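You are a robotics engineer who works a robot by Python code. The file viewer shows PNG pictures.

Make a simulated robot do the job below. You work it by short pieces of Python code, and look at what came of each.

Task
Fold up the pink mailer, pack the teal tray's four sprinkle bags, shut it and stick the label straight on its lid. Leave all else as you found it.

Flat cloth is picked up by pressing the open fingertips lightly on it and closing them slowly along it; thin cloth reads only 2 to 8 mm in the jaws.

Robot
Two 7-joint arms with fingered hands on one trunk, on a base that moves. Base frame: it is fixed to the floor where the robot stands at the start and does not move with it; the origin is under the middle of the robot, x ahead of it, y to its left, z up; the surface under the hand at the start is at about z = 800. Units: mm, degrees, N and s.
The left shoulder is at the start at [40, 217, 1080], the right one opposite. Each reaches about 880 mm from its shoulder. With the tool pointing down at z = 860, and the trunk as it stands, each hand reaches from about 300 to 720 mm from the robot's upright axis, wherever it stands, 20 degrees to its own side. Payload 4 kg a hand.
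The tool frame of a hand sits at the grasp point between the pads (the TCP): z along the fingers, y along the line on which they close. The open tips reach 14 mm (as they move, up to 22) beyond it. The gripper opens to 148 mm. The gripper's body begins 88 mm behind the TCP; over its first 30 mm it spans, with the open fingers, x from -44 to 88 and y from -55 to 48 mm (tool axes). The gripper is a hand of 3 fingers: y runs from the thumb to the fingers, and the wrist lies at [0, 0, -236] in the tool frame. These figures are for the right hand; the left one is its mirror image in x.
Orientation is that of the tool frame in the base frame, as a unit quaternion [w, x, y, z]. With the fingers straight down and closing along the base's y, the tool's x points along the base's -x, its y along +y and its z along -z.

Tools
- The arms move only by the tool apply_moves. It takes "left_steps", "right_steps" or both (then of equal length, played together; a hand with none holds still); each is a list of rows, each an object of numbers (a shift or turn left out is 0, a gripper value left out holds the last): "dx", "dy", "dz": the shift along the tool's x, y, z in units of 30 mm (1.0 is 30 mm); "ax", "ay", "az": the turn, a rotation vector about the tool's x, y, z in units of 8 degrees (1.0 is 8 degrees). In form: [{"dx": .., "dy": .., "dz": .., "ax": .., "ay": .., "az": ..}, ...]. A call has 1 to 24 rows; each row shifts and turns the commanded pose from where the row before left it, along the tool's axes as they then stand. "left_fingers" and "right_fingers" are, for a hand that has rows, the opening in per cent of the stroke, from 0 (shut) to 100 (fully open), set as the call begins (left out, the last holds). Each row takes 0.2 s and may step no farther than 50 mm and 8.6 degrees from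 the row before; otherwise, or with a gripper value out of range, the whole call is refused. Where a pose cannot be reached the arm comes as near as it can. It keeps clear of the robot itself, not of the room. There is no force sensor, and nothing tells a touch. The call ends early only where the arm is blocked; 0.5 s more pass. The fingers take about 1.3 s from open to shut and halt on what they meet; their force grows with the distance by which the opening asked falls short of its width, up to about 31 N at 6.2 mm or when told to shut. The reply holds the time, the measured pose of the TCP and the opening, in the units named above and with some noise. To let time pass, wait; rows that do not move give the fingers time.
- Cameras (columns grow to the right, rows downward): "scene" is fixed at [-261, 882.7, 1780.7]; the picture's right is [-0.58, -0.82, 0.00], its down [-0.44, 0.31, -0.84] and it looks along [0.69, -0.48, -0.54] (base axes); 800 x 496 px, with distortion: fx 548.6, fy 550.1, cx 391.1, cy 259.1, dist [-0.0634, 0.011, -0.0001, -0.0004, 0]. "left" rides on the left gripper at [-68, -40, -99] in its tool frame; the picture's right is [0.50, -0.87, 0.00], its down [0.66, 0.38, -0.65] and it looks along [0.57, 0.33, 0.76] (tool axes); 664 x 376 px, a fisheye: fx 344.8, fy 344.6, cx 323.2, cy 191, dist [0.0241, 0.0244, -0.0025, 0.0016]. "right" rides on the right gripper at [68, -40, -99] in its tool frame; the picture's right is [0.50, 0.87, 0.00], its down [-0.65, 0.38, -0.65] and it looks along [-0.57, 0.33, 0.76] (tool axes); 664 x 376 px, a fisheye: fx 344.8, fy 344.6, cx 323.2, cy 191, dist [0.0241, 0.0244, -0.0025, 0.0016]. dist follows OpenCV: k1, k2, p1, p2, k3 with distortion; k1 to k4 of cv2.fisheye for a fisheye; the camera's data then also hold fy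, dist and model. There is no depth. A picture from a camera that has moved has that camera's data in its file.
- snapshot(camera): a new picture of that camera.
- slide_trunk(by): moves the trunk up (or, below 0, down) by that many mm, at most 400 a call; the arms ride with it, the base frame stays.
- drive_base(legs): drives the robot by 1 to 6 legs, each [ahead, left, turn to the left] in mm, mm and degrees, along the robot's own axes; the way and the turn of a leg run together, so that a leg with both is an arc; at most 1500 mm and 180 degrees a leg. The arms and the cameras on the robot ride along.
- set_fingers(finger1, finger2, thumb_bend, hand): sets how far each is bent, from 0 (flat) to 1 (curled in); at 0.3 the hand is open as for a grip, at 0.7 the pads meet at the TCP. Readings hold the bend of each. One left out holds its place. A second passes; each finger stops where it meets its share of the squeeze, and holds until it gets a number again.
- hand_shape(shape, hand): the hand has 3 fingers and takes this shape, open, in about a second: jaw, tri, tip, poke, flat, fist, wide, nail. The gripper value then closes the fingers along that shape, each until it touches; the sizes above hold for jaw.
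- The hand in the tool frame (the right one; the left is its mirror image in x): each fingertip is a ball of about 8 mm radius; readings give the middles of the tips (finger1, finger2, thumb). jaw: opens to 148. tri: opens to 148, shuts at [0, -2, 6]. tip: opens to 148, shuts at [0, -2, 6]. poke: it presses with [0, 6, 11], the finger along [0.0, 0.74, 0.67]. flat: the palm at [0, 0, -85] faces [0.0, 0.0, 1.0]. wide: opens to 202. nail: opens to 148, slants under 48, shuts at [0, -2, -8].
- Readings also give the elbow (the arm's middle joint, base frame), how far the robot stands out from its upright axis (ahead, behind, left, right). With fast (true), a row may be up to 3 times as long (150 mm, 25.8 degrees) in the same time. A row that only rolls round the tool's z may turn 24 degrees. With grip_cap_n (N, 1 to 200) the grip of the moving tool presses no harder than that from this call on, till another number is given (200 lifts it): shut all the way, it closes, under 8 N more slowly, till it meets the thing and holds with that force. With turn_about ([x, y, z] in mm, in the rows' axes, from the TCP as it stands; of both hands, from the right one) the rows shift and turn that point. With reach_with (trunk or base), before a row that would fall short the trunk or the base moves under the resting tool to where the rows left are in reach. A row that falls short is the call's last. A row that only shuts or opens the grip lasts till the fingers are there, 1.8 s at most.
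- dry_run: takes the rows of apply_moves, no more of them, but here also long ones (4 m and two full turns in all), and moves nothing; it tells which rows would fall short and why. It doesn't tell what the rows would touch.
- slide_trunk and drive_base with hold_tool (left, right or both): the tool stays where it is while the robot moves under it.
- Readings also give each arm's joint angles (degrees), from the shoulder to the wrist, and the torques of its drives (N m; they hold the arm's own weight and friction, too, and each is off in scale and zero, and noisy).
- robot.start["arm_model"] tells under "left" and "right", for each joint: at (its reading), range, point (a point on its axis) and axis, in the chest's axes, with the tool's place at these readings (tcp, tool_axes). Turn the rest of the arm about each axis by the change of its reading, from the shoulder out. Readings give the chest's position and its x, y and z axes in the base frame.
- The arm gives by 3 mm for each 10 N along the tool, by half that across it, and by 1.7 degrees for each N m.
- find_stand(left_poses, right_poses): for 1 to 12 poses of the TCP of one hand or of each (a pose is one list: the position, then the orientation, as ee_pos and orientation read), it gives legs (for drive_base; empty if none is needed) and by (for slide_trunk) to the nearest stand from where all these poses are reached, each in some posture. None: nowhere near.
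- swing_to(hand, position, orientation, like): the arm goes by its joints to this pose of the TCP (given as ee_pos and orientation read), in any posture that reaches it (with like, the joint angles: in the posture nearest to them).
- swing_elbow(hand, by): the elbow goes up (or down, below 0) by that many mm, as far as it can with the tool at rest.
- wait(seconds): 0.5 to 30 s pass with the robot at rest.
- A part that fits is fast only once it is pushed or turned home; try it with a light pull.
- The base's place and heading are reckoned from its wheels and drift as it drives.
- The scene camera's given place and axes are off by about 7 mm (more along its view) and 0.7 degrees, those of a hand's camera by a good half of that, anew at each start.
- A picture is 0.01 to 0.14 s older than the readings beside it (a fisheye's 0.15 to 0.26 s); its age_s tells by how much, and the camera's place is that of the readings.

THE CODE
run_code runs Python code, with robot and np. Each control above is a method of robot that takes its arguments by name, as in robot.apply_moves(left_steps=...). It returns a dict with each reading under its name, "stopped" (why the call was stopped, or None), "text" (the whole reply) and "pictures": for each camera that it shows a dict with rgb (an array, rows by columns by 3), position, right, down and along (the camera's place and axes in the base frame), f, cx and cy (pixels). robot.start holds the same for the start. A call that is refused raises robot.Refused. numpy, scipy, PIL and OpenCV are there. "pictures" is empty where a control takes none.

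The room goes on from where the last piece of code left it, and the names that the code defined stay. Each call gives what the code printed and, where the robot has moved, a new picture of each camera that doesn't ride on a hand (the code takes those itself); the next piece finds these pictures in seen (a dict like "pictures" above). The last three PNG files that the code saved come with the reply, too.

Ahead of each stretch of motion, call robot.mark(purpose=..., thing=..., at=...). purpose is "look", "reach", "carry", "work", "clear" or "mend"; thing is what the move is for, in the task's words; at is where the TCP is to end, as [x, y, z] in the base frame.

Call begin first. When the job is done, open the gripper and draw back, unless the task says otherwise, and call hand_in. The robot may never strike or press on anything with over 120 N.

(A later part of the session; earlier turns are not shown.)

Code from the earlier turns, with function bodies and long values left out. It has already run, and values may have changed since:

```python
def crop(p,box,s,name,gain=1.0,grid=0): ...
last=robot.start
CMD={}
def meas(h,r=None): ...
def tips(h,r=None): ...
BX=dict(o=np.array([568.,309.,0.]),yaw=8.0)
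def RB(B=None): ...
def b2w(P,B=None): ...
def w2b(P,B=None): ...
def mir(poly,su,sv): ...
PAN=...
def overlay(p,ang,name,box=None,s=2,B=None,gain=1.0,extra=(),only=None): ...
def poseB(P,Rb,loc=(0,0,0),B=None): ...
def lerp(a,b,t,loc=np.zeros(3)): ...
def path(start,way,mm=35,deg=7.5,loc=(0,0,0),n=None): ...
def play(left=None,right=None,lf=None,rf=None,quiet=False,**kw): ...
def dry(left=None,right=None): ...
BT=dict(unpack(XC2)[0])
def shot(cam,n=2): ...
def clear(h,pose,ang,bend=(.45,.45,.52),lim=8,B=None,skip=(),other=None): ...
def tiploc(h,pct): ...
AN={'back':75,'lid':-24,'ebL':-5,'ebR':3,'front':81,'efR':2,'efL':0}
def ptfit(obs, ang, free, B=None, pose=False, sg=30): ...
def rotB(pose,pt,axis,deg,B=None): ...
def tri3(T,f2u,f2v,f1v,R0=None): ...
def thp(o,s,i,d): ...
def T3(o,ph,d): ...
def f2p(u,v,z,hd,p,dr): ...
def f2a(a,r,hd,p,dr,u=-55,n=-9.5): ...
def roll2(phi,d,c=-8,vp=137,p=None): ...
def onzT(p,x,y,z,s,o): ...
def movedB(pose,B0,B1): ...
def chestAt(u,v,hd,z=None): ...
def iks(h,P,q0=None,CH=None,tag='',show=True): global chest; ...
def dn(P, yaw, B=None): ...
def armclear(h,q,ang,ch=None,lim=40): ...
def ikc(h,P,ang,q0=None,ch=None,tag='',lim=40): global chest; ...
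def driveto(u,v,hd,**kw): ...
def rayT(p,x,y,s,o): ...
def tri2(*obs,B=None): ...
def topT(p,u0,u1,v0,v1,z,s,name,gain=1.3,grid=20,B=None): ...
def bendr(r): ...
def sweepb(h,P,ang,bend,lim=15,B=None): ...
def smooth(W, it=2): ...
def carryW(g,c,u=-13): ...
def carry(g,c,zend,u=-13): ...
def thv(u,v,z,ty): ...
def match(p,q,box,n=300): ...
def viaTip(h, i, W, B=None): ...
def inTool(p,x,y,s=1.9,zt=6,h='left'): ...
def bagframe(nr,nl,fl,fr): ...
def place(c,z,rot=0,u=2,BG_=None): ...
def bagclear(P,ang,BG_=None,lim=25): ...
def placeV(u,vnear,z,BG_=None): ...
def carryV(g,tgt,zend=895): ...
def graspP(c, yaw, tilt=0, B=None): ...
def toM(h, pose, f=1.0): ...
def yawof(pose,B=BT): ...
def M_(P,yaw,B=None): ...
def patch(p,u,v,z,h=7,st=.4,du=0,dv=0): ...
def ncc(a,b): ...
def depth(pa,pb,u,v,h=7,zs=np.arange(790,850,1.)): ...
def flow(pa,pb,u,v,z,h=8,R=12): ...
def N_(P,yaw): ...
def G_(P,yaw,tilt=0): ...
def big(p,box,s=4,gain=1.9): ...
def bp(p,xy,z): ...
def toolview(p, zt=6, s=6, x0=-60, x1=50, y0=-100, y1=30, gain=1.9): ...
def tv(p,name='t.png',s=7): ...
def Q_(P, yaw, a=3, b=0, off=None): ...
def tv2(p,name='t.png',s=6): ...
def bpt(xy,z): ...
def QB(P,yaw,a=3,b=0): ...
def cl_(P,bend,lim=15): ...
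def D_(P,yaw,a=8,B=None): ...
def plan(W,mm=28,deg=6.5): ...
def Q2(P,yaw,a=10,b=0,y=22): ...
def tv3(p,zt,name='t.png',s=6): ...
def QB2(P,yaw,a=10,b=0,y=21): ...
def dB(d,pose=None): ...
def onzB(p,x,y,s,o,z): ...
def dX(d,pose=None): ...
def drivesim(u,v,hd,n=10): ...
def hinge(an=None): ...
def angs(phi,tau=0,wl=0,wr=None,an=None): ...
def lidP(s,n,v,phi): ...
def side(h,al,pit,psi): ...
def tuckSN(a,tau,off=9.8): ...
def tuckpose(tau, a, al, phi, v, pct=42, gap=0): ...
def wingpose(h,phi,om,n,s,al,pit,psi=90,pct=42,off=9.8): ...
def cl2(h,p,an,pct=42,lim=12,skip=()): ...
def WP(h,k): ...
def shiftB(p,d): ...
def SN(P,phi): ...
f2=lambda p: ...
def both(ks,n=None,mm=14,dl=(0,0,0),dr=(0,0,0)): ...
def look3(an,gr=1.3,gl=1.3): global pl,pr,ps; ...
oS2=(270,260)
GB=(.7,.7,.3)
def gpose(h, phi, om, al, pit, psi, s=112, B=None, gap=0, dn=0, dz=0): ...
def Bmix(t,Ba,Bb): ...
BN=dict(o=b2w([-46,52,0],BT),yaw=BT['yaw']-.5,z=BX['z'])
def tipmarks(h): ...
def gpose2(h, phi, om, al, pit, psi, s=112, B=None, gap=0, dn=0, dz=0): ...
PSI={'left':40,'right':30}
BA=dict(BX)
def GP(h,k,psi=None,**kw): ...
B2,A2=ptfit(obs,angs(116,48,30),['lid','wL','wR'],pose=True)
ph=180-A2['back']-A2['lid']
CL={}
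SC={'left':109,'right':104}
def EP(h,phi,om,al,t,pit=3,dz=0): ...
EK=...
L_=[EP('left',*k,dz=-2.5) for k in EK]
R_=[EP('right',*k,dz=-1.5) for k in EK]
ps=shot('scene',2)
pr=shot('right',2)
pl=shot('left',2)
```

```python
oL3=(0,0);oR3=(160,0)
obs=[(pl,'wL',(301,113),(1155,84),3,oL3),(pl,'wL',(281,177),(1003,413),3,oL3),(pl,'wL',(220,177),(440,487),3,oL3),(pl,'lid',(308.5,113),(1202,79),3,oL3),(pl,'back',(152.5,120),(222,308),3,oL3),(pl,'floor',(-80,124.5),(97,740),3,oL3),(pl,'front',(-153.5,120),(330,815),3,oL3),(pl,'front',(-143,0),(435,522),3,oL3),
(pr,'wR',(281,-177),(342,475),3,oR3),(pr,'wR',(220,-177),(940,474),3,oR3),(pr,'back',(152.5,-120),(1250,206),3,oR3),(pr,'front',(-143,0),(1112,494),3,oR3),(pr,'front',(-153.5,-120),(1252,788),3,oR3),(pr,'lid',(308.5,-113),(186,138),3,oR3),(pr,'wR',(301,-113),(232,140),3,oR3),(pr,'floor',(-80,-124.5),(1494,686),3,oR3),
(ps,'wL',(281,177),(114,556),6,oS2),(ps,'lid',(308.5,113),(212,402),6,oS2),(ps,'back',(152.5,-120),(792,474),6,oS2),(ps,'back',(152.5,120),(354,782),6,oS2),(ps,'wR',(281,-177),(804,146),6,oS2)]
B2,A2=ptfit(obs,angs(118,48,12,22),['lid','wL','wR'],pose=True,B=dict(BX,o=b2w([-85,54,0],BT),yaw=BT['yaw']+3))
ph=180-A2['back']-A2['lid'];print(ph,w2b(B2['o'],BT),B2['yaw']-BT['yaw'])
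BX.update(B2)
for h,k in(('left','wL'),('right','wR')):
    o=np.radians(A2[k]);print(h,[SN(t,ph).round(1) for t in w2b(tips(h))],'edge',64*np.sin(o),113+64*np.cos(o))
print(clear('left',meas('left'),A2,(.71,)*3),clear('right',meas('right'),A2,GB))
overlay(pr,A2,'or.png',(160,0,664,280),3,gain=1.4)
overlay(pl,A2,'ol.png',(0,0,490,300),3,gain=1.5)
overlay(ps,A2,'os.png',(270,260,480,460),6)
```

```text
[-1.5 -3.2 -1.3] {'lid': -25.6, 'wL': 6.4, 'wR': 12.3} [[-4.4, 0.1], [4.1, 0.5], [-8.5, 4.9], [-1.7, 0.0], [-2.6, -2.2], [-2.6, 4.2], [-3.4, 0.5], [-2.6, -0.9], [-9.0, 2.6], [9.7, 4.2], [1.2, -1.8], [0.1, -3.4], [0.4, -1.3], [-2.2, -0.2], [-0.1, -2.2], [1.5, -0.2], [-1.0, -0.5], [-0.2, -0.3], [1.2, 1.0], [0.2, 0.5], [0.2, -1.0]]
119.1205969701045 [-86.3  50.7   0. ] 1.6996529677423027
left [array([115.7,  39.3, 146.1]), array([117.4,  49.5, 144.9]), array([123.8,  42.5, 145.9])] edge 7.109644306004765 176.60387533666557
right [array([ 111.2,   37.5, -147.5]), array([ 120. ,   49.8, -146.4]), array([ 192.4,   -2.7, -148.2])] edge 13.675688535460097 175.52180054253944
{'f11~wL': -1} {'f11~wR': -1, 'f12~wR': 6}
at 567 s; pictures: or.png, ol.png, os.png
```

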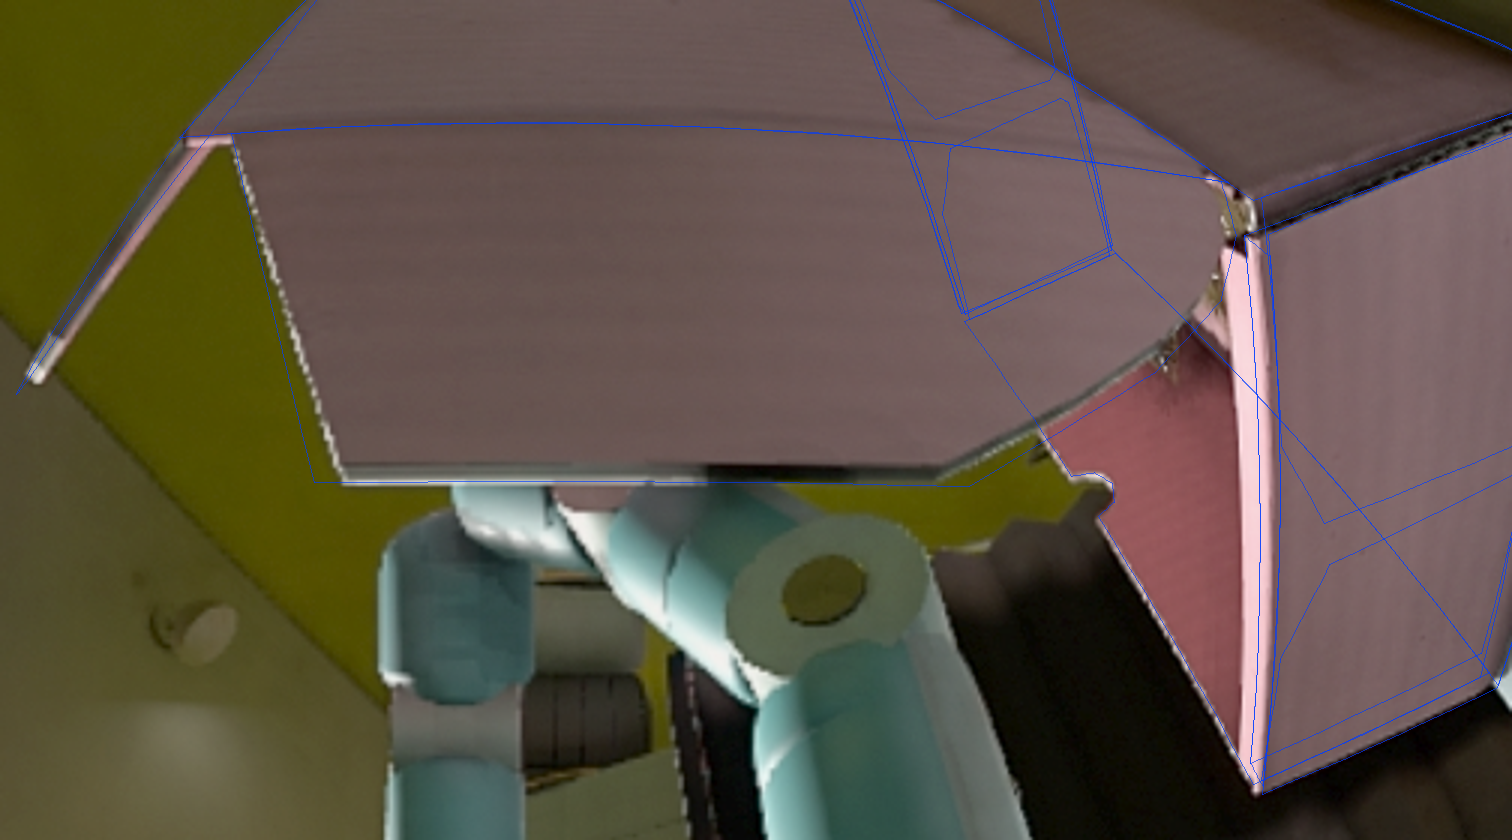

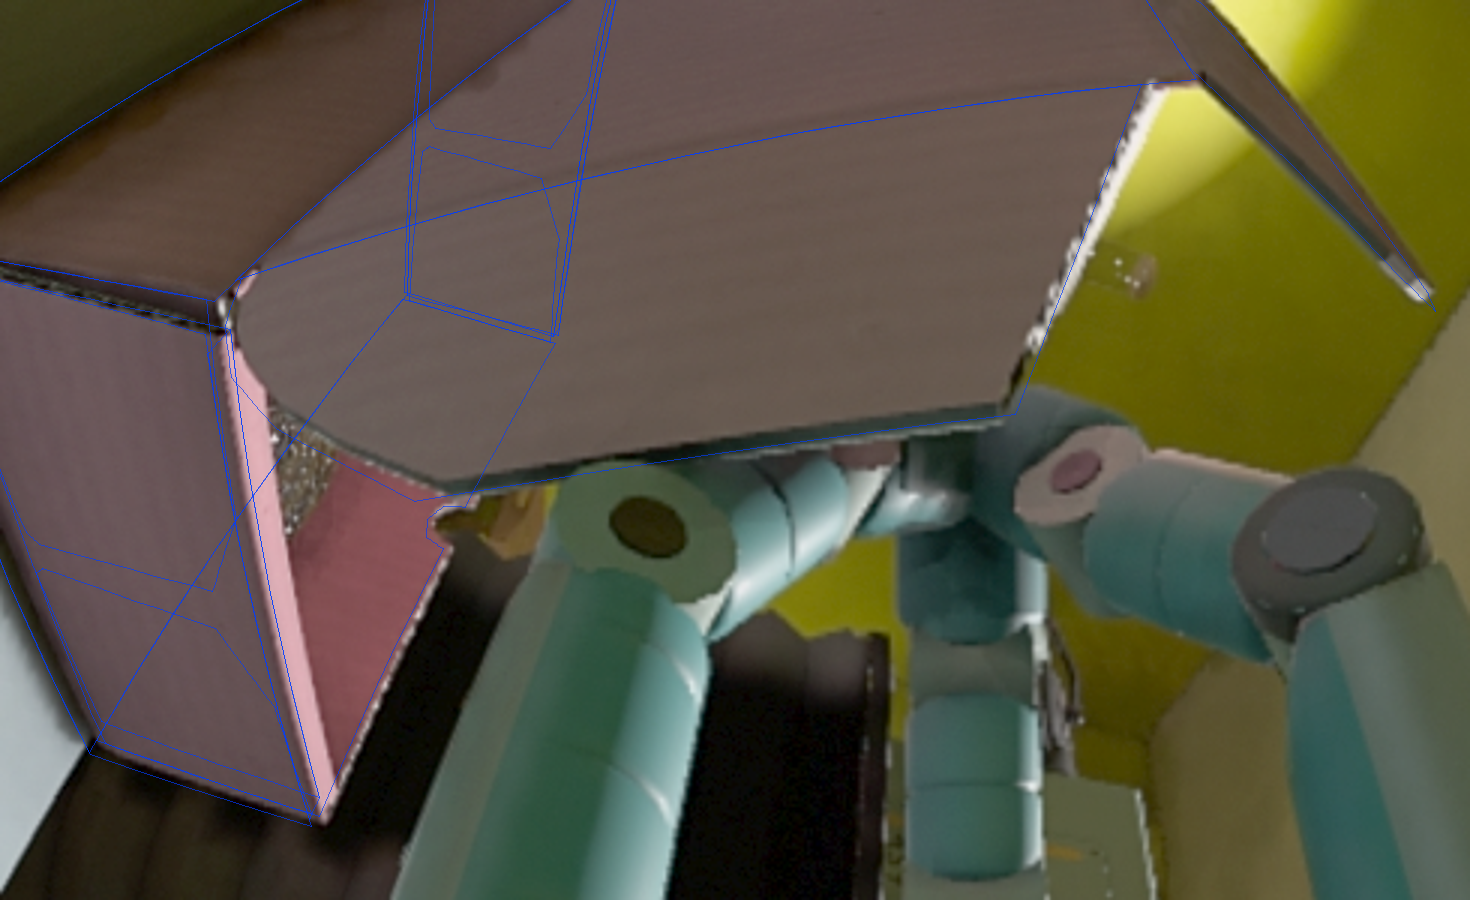

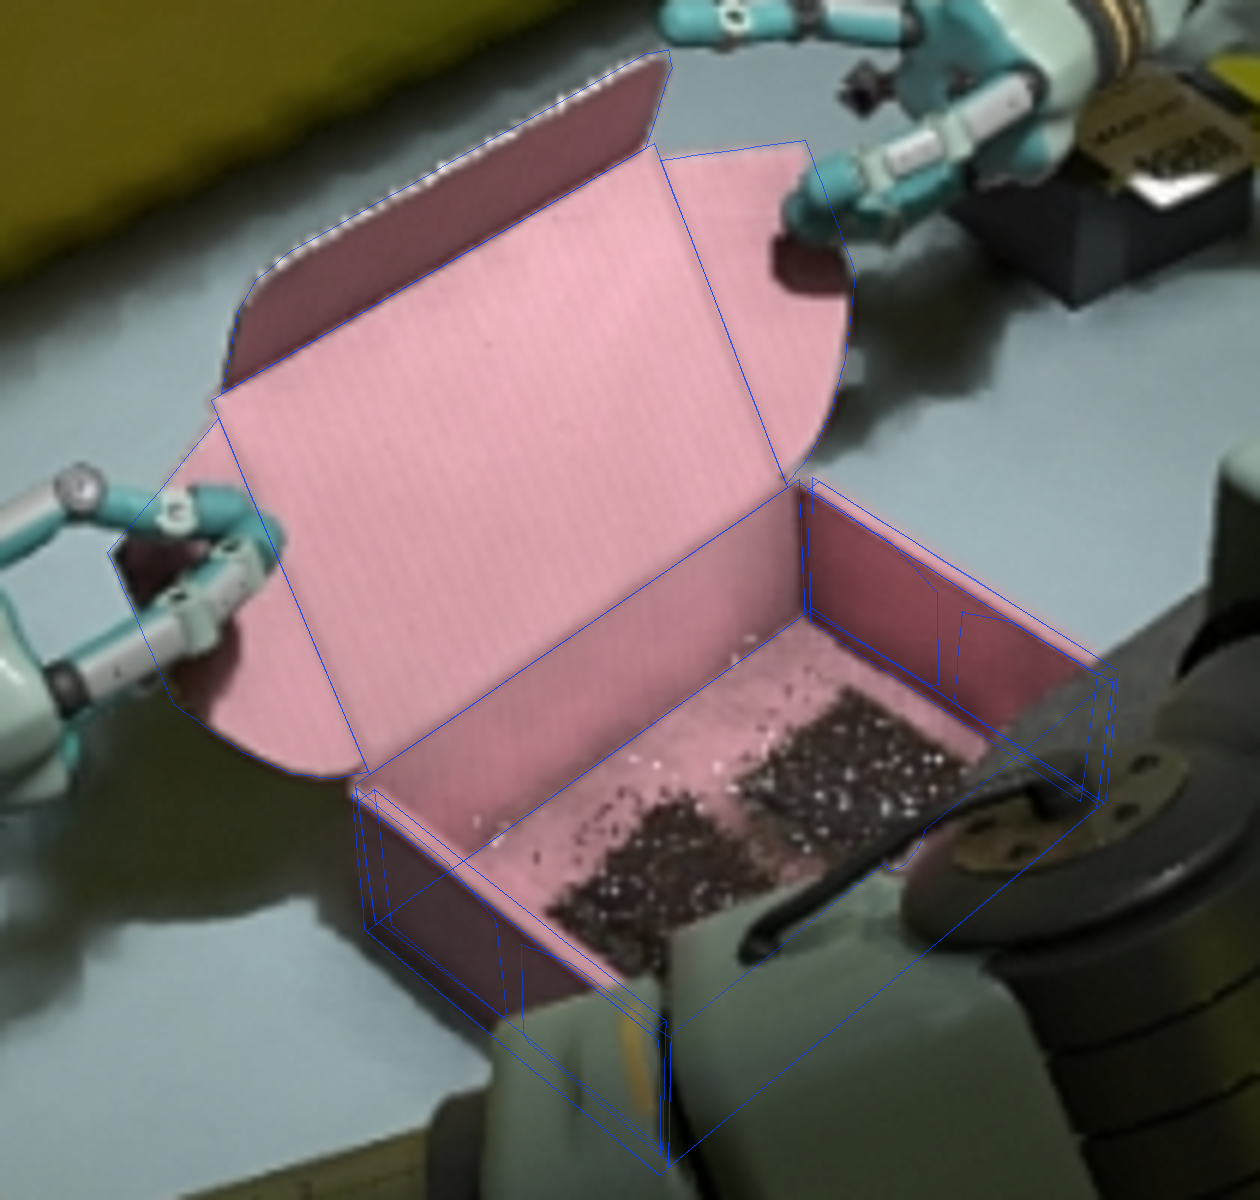

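```python
src11='''
def linkpose(h,phi,om,al,pit,psi,s=98,B=None,gap=0,d=14,dz=0,W=63.):
    # the back of finger 2's last link (opening 42 %) against the wing's outer edge
    sg=1 if h=='left' else -1;o=np.radians(om);f=np.radians(phi);R=side(h,al,pit,psi)
    er=np.array([.866*sg,.5,0]);tip=39.1*er+[0,0,6];dl=11.2*er+[0,0,-20];dl/=np.linalg.norm(dl)
    m=np.cross(R@dl,[-np.cos(f),0,np.sin(f)]);m/=np.linalg.norm(m);m*=np.sign(m[1])*sg
    E=lidP(s,W*np.sin(o),sg*(113+W*np.cos(o)),phi)
    ang=np.degrees(np.arctan2(-(m@[-np.sin(f),0,-np.cos(f)]),m[1]*sg))
    return poseB(E+9.5*m+[0,sg*gap,dz],R,tip+d*dl,B),ang
def facepose(h,phi,om,n,s,al,pit,psi,B=None,off=9.3,dz=0):
    o=np.radians(om);sg=1 if h=='left' else -1
    P=lidP(s,n*np.sin(o)-off*np.cos(o),sg*(113+n*np.cos(o)+off*np.sin(o)),phi)+[0,0,dz]
    return poseB(P,side(h,al,pit,psi),tiploc(h,42)[1],B)
'''
open('lib11.py','w').write(src11);exec(src11)
PAN['wL']=PAN['wL'][:3]+(mir([(154,113),(160,128),(172,144),(190,158),(223,176),(279,176),(302,113)],1,1),)
PAN['wR']=PAN['wR'][:3]+(mir([(154,113),(160,128),(172,144),(190,158),(223,176),(279,176),(302,113)],1,-1),)
BC=dict(BX);BN=dict(o=b2w([-50,51,0],BT),yaw=BT['yaw'],z=BX['z'])
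for al,pit,psi in((57,5,65),(55,0,60),(58,10,70),(52,-5,55)):
    print(al,pit,psi,[round(linkpose('right',ph_,10,al,pit,psi)[1],1) for ph_ in(112,100)])
BX.update(BN)
for h in('left','right'):
    P=[]
    for om in(10,30,50,70,80):
        p,a=linkpose(h,112,om,56,5,65);P.append(p)
        print(h,om,w2b(p[0],BT).round(),[SN(w2b(p[0]+p[1]@t),112).round() for t in tiploc(h,42)],cl2(h,p,angs(112,48,om),lim=6))
    ikc(h,P,angs(112,48,40))
BX.update(BC)
```

```text
57 5 65 [np.float64(4.1), np.float64(3.9)]
55 0 60 [np.float64(6.2), np.float64(5.8)]
58 10 70 [np.float64(3.3), np.float64(3.2)]
52 -5 55 [np.float64(9.7), np.float64(9.0)]
left 10 [ 93. 270. 971.] [array([ 88., -44., 236.]), array([103.,  -3., 183.]), array([151., -20., 227.])] {'f22~wL': -1}
left 30 [ 74. 262. 979.] [array([ 88., -23., 228.]), array([103.,  18., 176.]), array([151.,   1., 220.])] {'f22~wL': -1}
left 50 [ 58. 248. 985.] [array([ 88.,  -6., 214.]), array([103.,  34., 162.]), array([151.,  17., 206.])] {'f22~wL': -1}
left 70 [ 48. 229. 989.] [array([ 88.,   5., 195.]), array([103.,  45., 143.]), array([151.,  28., 187.])] {'f22~wL': -1, 'f2T~wL': 4}
left 80 [ 45. 219. 990.] [array([ 88.,   8., 184.]), array([103.,  48., 132.]), array([151.,  31., 176.])] {'f22~wL': -1, 'f2T~wL': 2}
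 left 5 worst 0.0 marg 19 q4 110..125 [ 26.  60. -47. 125.  -7. -25. -77.] elb [-281.  511. 1017.] {}
right 10 [  93. -168.  971.] [array([  88.,  -44., -236.]), array([ 103.,   -3., -183.]), array([ 151.,  -20., -227.])] {'f22~wR': -1}
right 30 [  74. -160.  979.] [array([  88.,  -23., -228.]), array([ 103.,   18., -176.]), array([ 151.,    1., -220.])] {'f22~wR': -1}
right 50 [  58. -146.  985.] [array([  88.,   -6., -214.]), array([ 103.,   34., -162.]), array([ 151.,   17., -206.])] {'f22~wR': -1}
right 70 [  48. -127.  989.] [array([  88.,    5., -195.]), array([ 103.,   45., -143.]), array([ 151.,   28., -187.])] {'f22~wR': -1, 'f2T~wR': 4}
right 80 [  45. -117.  990.] [array([  88.,    8., -184.]), array([ 103.,   48., -132.]), array([ 151.,   31., -176.])] {'f22~wR': -1, 'f2T~wR': 2}
 right 5 worst 0.0 marg 21 q4 109..123 [ 46.  59. -71. 123. -19. -30. -58.] elb [-259. -526. 1046.] {}
at 567 s; pictures: none, as the robot has not moved
```

```python
def carryB(p,Ba,Bb):
    return b2w(w2b(p[0],Ba),Bb),RB(Bb)@RB(Ba).T@p[1]
P1={};P2={};SO={}
BX.update(BN)
for h,sg in(('left',1),('right',-1)):
    c=CMD[h];a=carryB(c,BC,BN);b=shiftB(a,[-2,sg*50,-3]);SO[h]=linkpose(h,113,10,56,5,65,gap=11)[0]
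    b=(b[0],lerp(b,SO[h],.12)[1])
    P1[h]=path(c,smooth([c,shiftB(a,[3,0,0]),b],1)[1:],n=6)
    m=lerp(b,SO[h],.5);m=shiftB(m,[0,sg*10,0])
    P2[h]=path(b,[m,SO[h]],n=8)
    print(h,w2b(b[0]).round(),w2b(SO[h][0]).round())
    for p in P2[h]:print([SN(w2b(p[0]+p[1]@t),113).round() for t in tiploc(h,42)],cl2(h,p,angs(113,48,10),lim=14))
BX.update(BC)
SQ={h:[linkpose(h,112,om,56,5,65,B=BN)[0] for om in(10,40,80)] for h in P1}
r=dry(left=P1['left']+P2['left']+SQ['left'],right=P1['right']+P2['right']+SQ['right'])
```

```text
left [106. 198. 994.] [145. 230. 971.]
[array([ 88.,  -3., 202.]), array([114.,  59., 192.]), array([155.,   6., 202.])] {}
[array([ 88., -10., 211.]), array([112.,  51., 194.]), array([155.,   2., 211.])] {}
[array([ 88., -17., 220.]), array([110.,  43., 197.]), array([154.,  -2., 219.])] {}
[array([ 89., -23., 229.]), array([108.,  35., 199.]), array([154.,  -6., 228.])] {}
[array([ 89., -29., 234.]), array([106.,  26., 197.]), array([154.,  -9., 231.])] {}
[array([ 89., -34., 238.]), array([105.,  17., 196.]), array([153., -13., 234.])] {'f2T~wL': 13}
[array([ 89., -39., 242.]), array([104.,   7., 195.]), array([153., -16., 236.])] {'f22~wL': 11, 'f2T~wL': 11}
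[array([ 89., -44., 247.]), array([103.,  -3., 194.]), array([152., -19., 238.])] {'f22~wL': 10}
right [ 101. -204.  993.] [ 145. -230.  971.]
[array([  83.,    5., -207.]), array([ 117.,   62., -196.]), array([ 151.,    5., -209.])] {}
[array([  84.,   -3., -215.]), array([ 115.,   54., -197.]), array([ 151.,    1., -217.])] {}
[array([  84.,  -11., -223.]), array([ 112.,   46., -199.]), array([ 152.,   -3., -224.])] {}
[array([  85.,  -18., -232.]), array([ 110.,   37., -201.]), array([ 152.,   -7., -232.])] {}
[array([  86.,  -25., -236.]), array([ 108.,   27., -199.]), array([ 152.,  -10., -234.])] {}
[array([  87.,  -32., -239.]), array([ 106.,   18., -197.]), array([ 152.,  -13., -236.])] {'f2T~wR': 14}
[array([  88.,  -38., -243.]), array([ 104.,    8., -195.]), array([ 152.,  -16., -237.])] {'f22~wR': 11, 'f2T~wR': 12}
[array([  89.,  -44., -247.]), array([ 103.,   -3., -194.]), array([ 152.,  -19., -238.])] {'f22~wR': 10}
every row is in reach
left fingertips at the last pose, as now bent (base frame): [[582.0, 541.0, 987.0], [579.0, 531.0, 991.0], [582.0, 538.0, 996.0]]
right fingertips at the last pose, as now bent (base frame): [[639.0, 206.0, 983.0], [631.0, 217.0, 989.0], [665.0, 187.0, 1067.0]]
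at 567 s; pictures: scene
```

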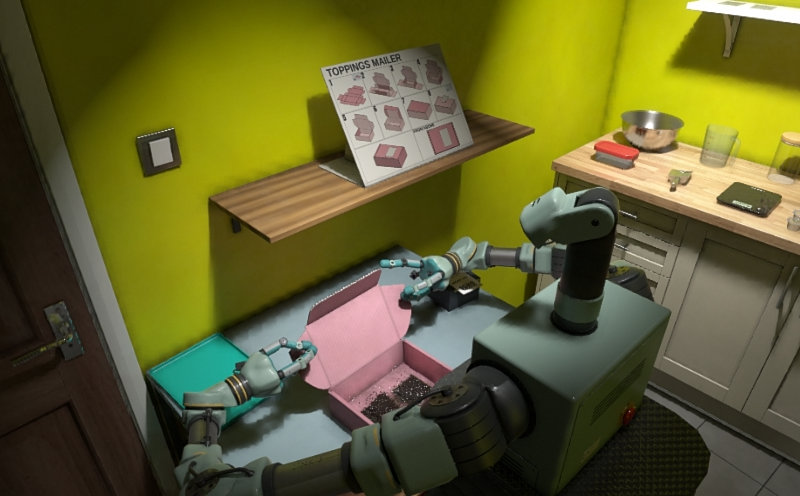

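```python
for h,sg in(('left',1),('right',-1)):
    c=CMD[h];a=carryB(c,BC,BN);b=P1[h][-1]
    P1[h]=[lerp(c,a,.3),lerp(c,a,.68),lerp(a,b,.04),lerp(a,b,.3),lerp(a,b,.65),b]
robot.mark(purpose='mend',thing='pink mailer, back from the table edge',at=[float(x) for x in P1['right'][2][0]])
ok=play(left=P1['left'],right=P1['right'])
if ok:
    robot.mark(purpose='reach',thing='edges of the lid wings',at=[float(x) for x in SO['right'][0]])
    ok=play(left=P2['left'],right=P2['right'],lf=42,rf=42)
print(last['left_fingertips'],last['right_fingertips'])
BX.update(BN);look3(angs(113,48,8,14),1.4,1.4)
```

```text
left tcp_b [144.1 197.4 994.9] err [-4.2  3.2  1.3] rot 0.3 q [58.5, 54.2, -71.5, 70.1, -35.0, 83.7, -80.3] open 0.0
right tcp_b [ 131.7 -207.3  993.7] err [0.1 0.3 0.5] rot 0.5 q [56.8, 49.9, -66.8, 71.3, -38.9, 79.0, -65.8] open 74.6
left tcp_b [184.5 225.1 972.7] err [-3.   0.5  1.9] rot 0.3 q [24.5, 61.2, -41.7, 111.1, -7.6, -7.0, -83.0] open 61.2
right tcp_b [ 175.5 -236.5  971. ] err [ 1.5 -1.8  0.2] rot 0.4 q [38.5, 58.7, -58.0, 108.4, -28.4, -9.4, -59.1] open 62.9
[[-33.8, 19.6, 6.1], [32.9, 19.5, 6.0], [0.1, -39.7, 5.9]] [[33.4, 18.9, 6.5], [-33.6, 18.7, 4.9], [0.1, -39.4, 5.8]]
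[0.53, 0.54, 0.54] [0.54, 0.53, 0.53]
at 571 s; pictures: scene, os.png, or.png, ol.png
```

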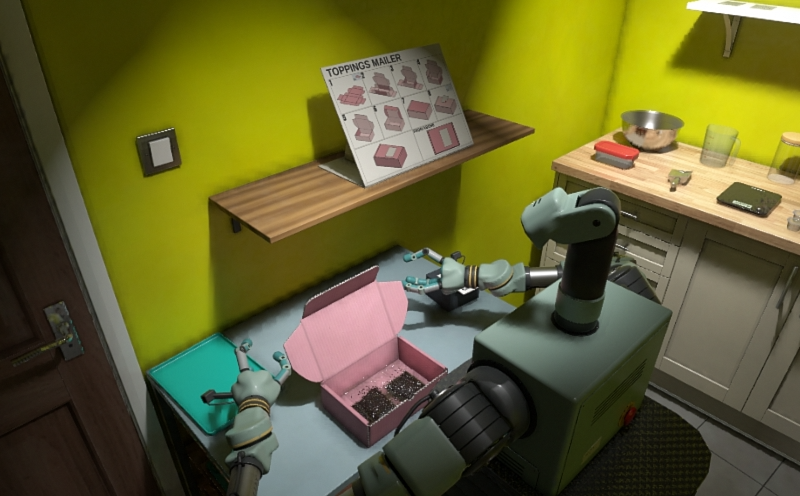

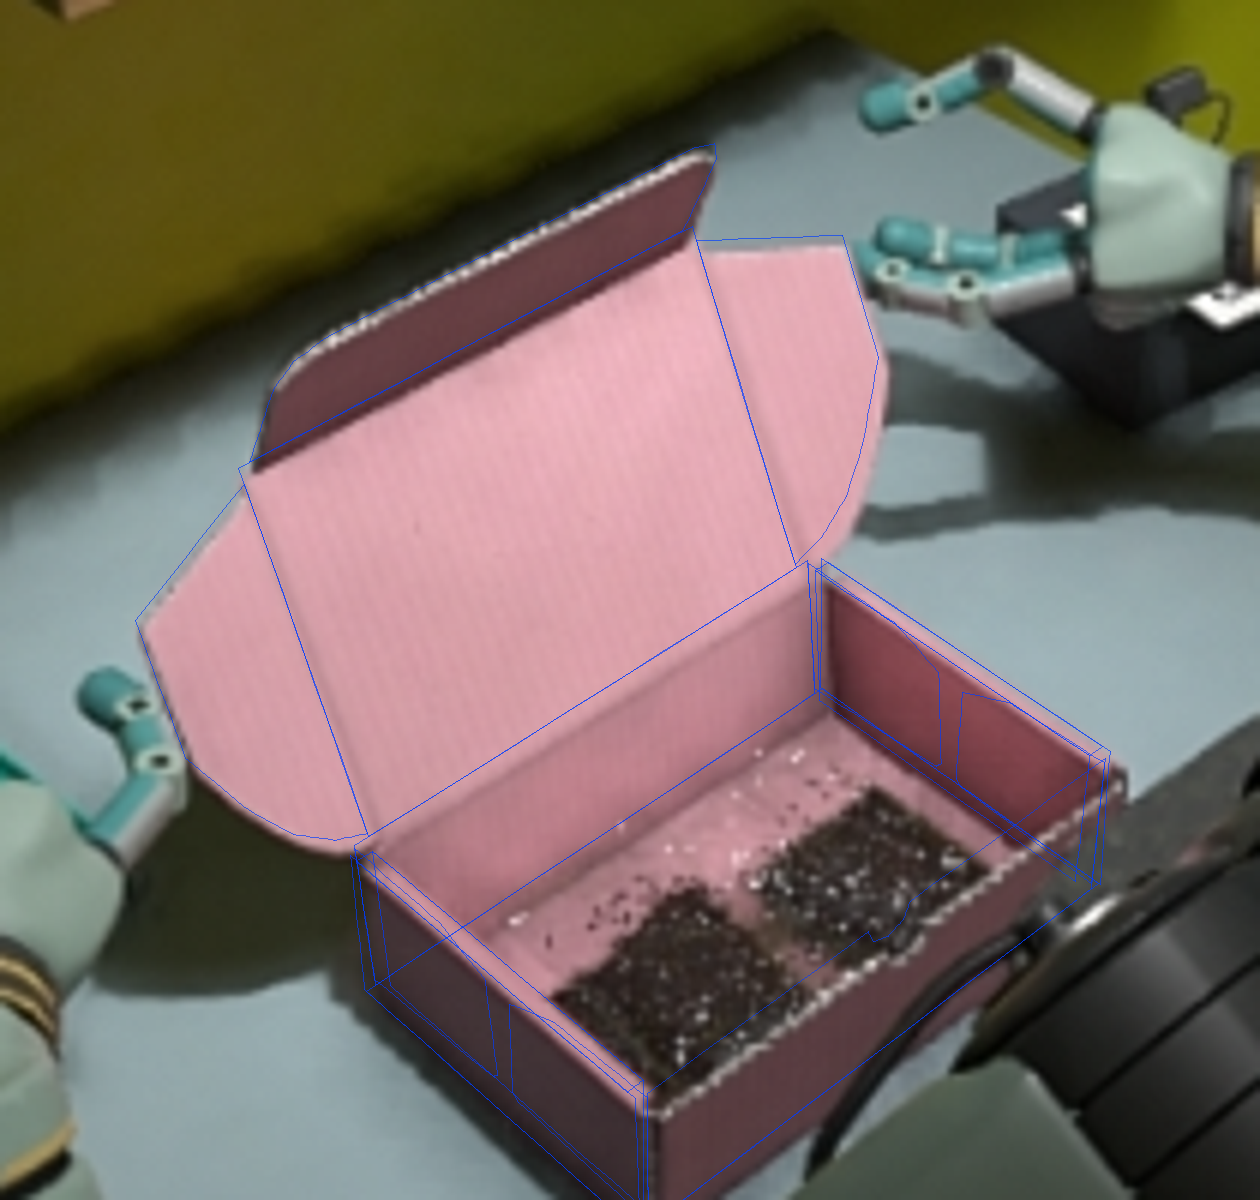

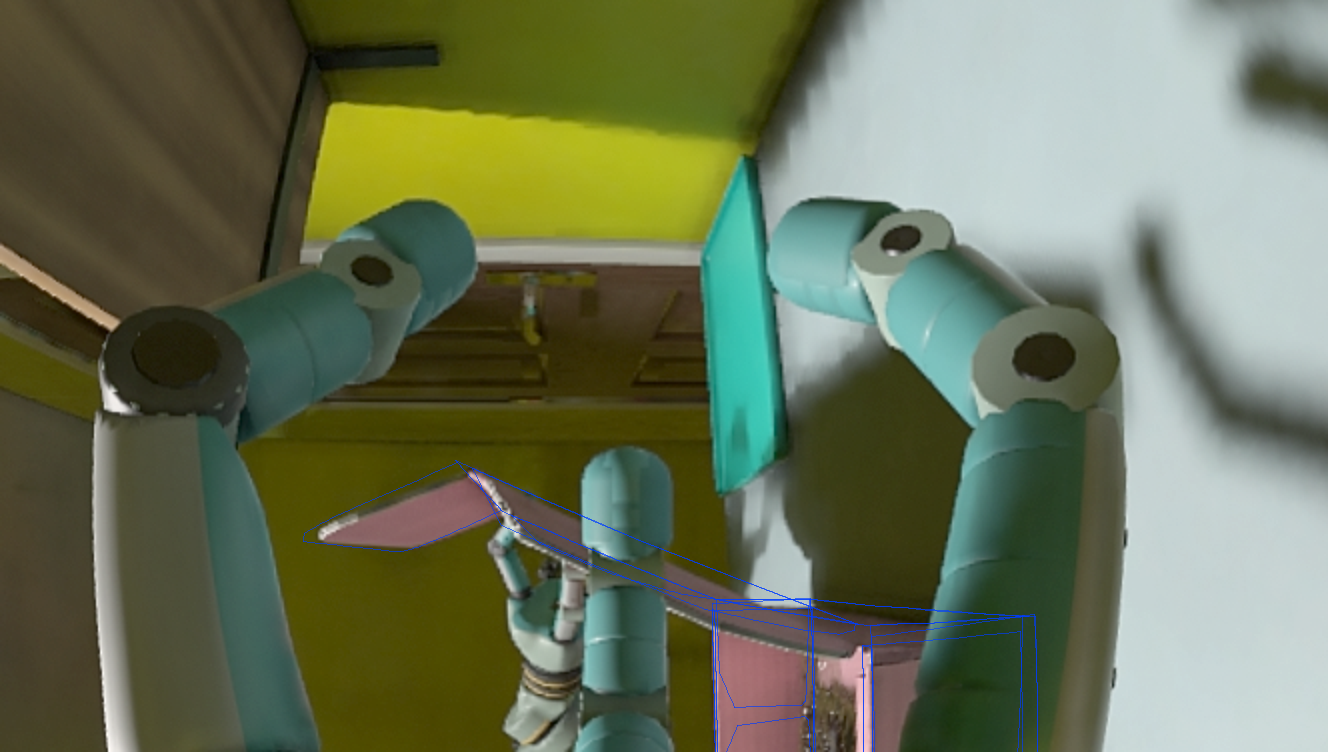

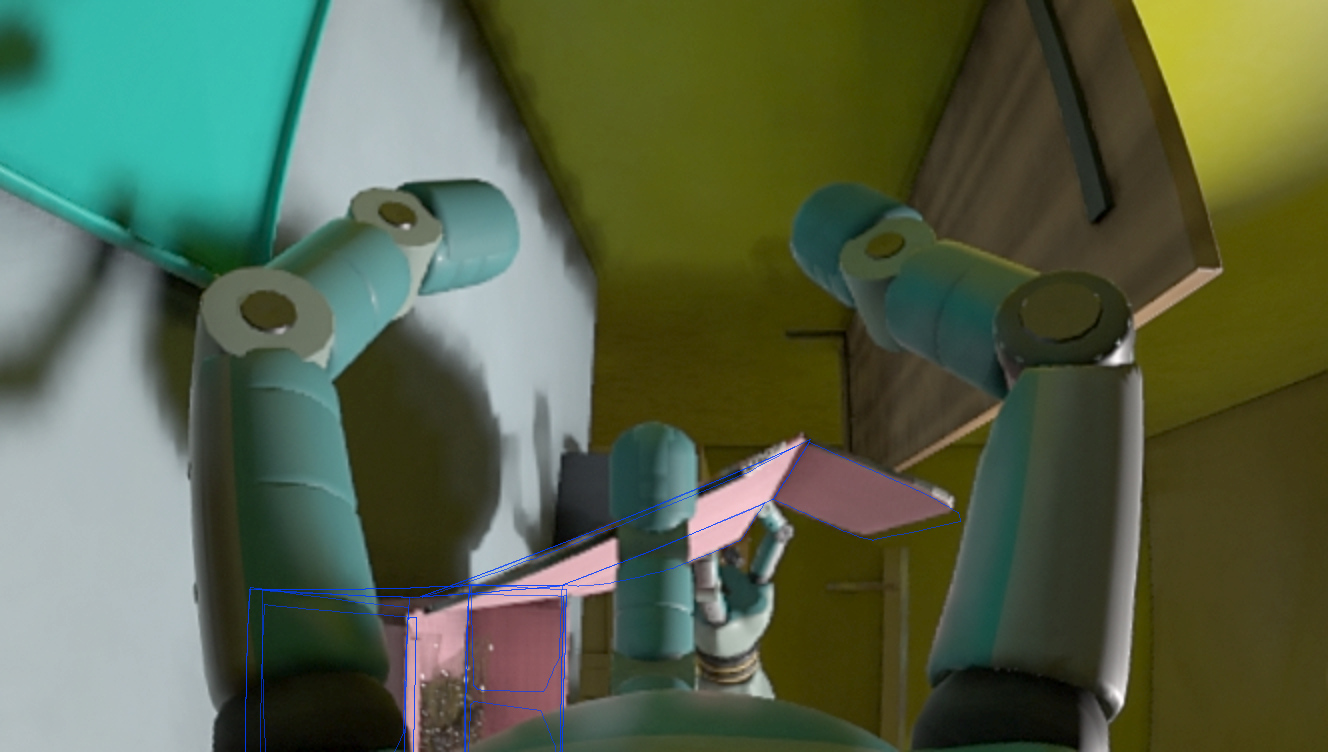

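```python
crop(ps,(260,250,470,460),6,'s.png',grid=10)
crop(pl,(170,200,490,376),4,'l.png',gain=1.3,grid=20)
crop(pr,(150,210,480,376),4,'r.png',gain=1.3,grid=20)
```

```text
at 571 s; pictures: s.png, l.png, r.png
```

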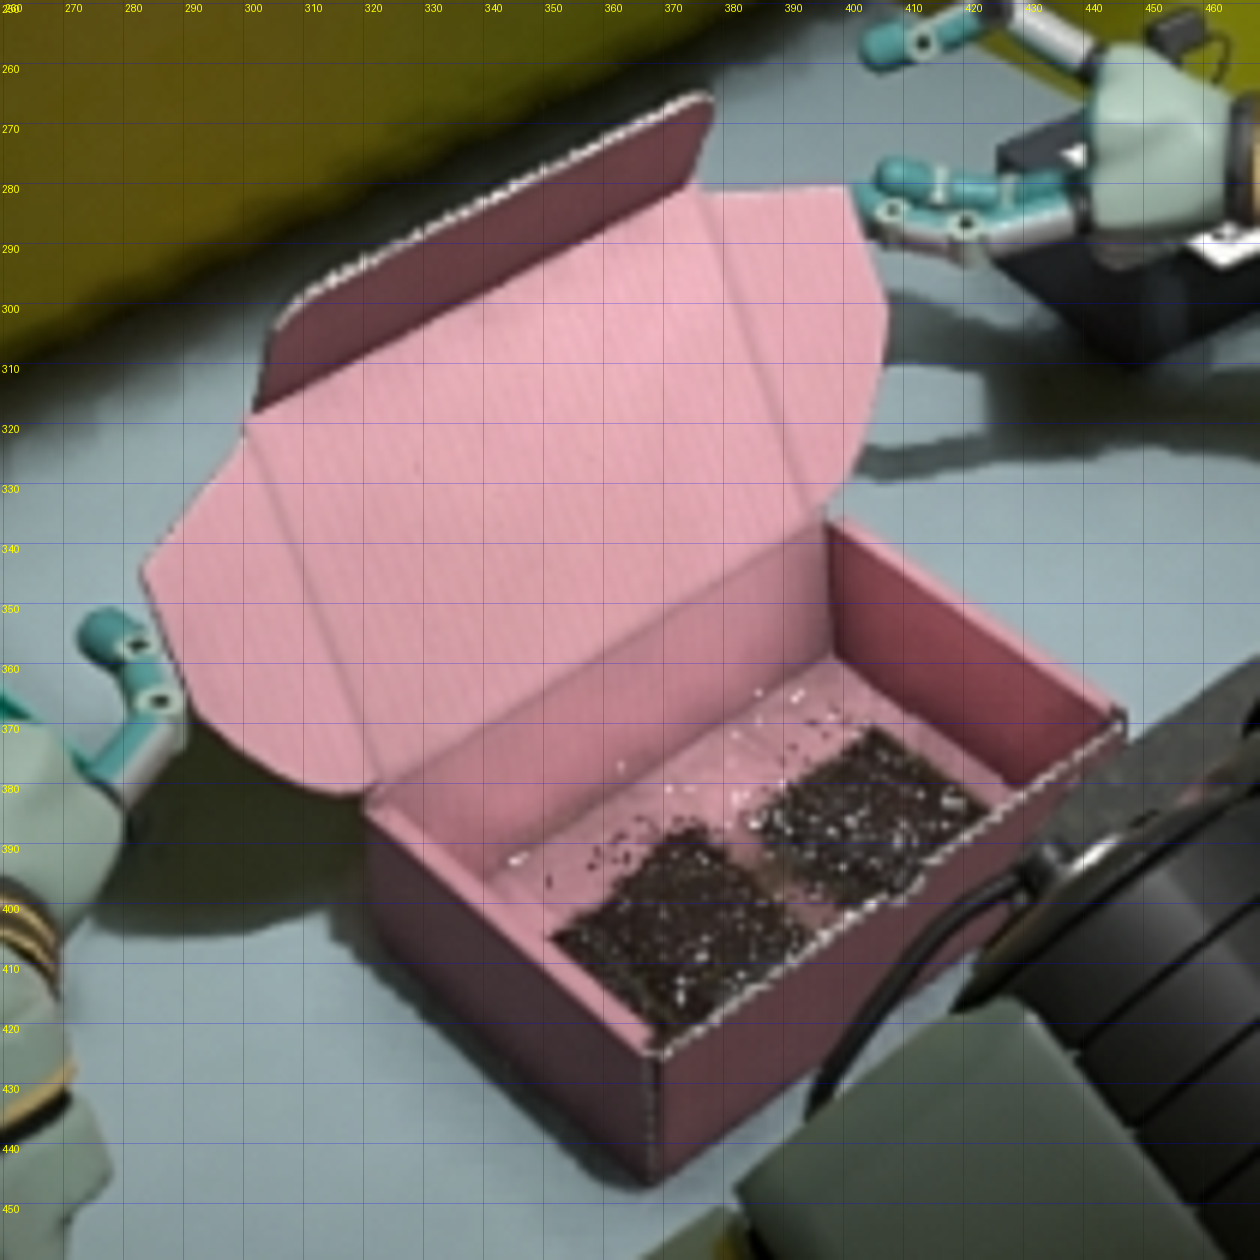

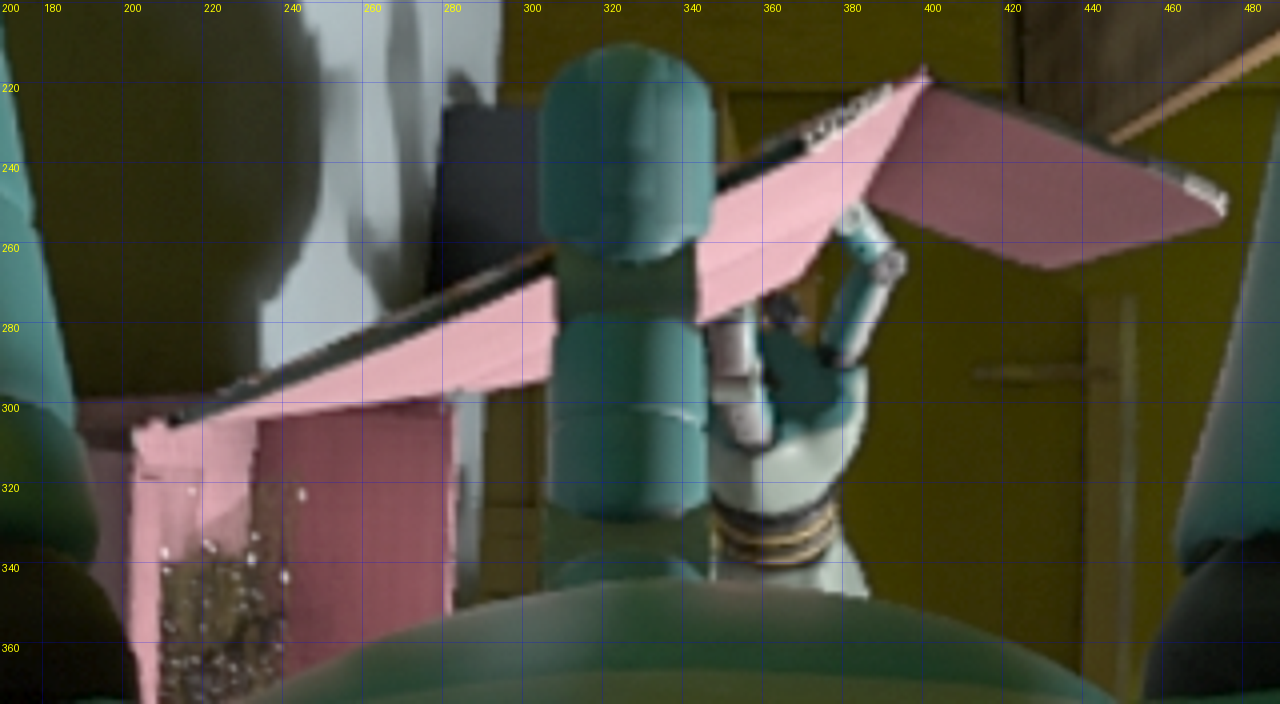

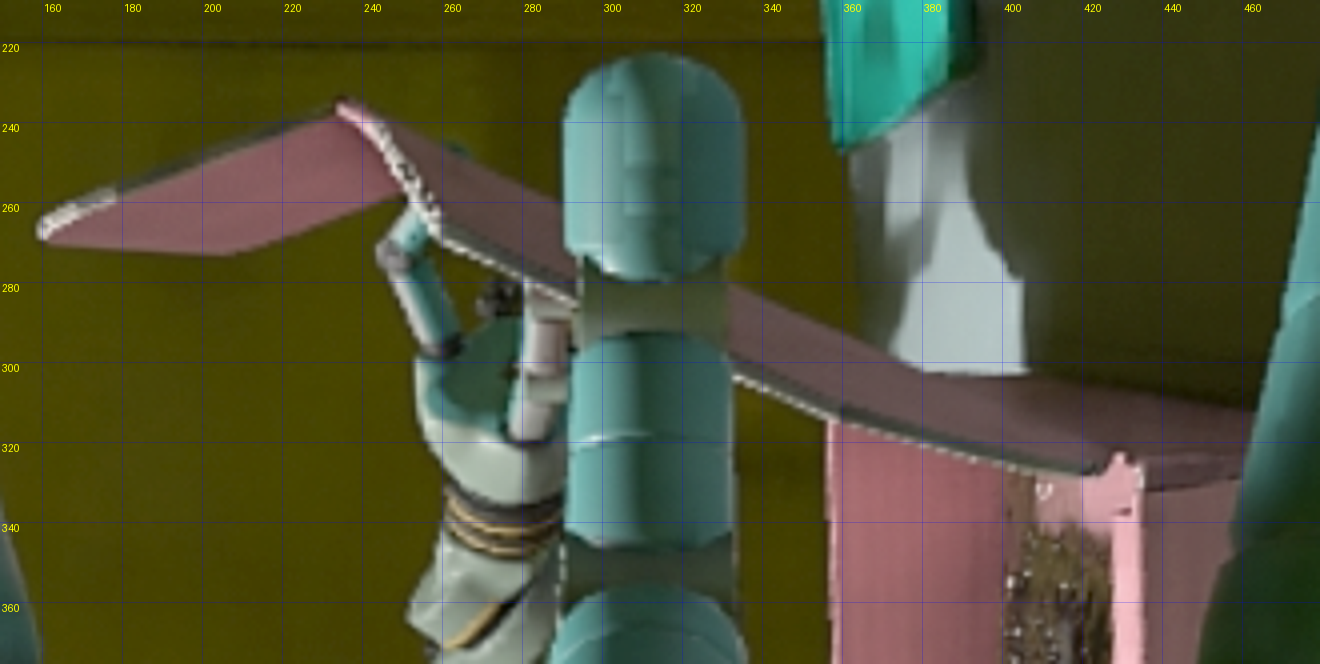

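```python
o1=(260,250);o2=(170,200);o3=(150,210)
obs=[(pl,'wL',(279,176),(804,146),4,o2),(pl,'lid',(308.5,113),(924,76),4,o2),(pl,'back',(152.5,120),(140,428),4,o2),(pl,'wR',(279,-176),(800,281),4,o2),(pl,'lid',(308.5,-113),(862,200),4,o2),(pl,'back',(152.5,-120),(450,398),4,o2),
(pr,'wR',(279,-176),(438,232),4,o3),(pr,'lid',(308.5,-113),(342,106),4,o3),(pr,'back',(152.5,-120),(1136,468),4,o3),(pr,'floor',(80,124.5),(1026,374),4,o3),
(ps,'wL',(279,176),(141,569),6,o1),(ps,'lid',(308.5,113),(243,426),6,o1),(ps,'back',(152.5,-120),(828,516),6,o1),(ps,'back',(152.5,120),(368,798),6,o1),(ps,'wR',(279,-176),(849,186),6,o1),(ps,'front',(-153.5,-120),(1118,718),6,o1),(ps,'front',(-153.5,120),(654,1054),6,o1)]
B2,A2=ptfit(obs,angs(116,48,8,14),['lid','wL','wR'],pose=True)
ph=180-A2['back']-A2['lid'];print(ph,w2b(B2['o'],BT),B2['yaw']-BT['yaw'])
BX.update(B2)
for h,k in(('left','wL'),('right','wR')):
    o=np.radians(A2[k]);print(h,[SN(t,ph).round(1) for t in w2b(tips(h))],'edge',63*np.sin(o),113+63*np.cos(o),cl2(h,meas(h),A2,lim=20))
overlay(pr,A2,'or.png',(150,210,480,376),4,gain=1.4)
overlay(pl,A2,'ol.png',(170,200,490,376),4,gain=1.4)
overlay(ps,A2,'os.png',(260,250,470,460),6)
```

```text
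[-8.9  2.7 -1. ] {'lid': -22.6, 'wL': 9.0, 'wR': 10.8} [[0.6, -0.2], [-0.4, -0.0], [0.2, 1.0], [-2.2, 1.6], [-1.6, 2.2], [-0.8, 0.9], [-1.5, -0.8], [-2.9, -1.7], [-0.9, 0.6], [-1.2, 0.9], [-0.8, -0.5], [-0.8, -1.8], [-0.7, -0.3], [-0.9, -0.2], [-0.4, -0.3], [0.2, -0.1], [-0.3, -0.6]]
116.11931995103774 [-58.9  53.7   0. ] -0.9682217118281979
left [array([ 94.2, -39.5, 247.1]), array([105.7,   0.5, 195. ]), array([155.8, -11.1, 239.1])] edge 9.857884558270053 175.22396734406945 {'f21~wL': 20, 'f22~wL': 9, 'f2T~wL': 12}
right [array([  99.1,  -51.8, -247.9]), array([ 109.7,   -9. , -197.4]), array([ 159.5,  -23.5, -240.1])] edge 11.843685108081802 174.8767090516343 {'f21~wR': 16, 'f22~wR': 13}
at 571 s; pictures: or.png, ol.png, os.png
```

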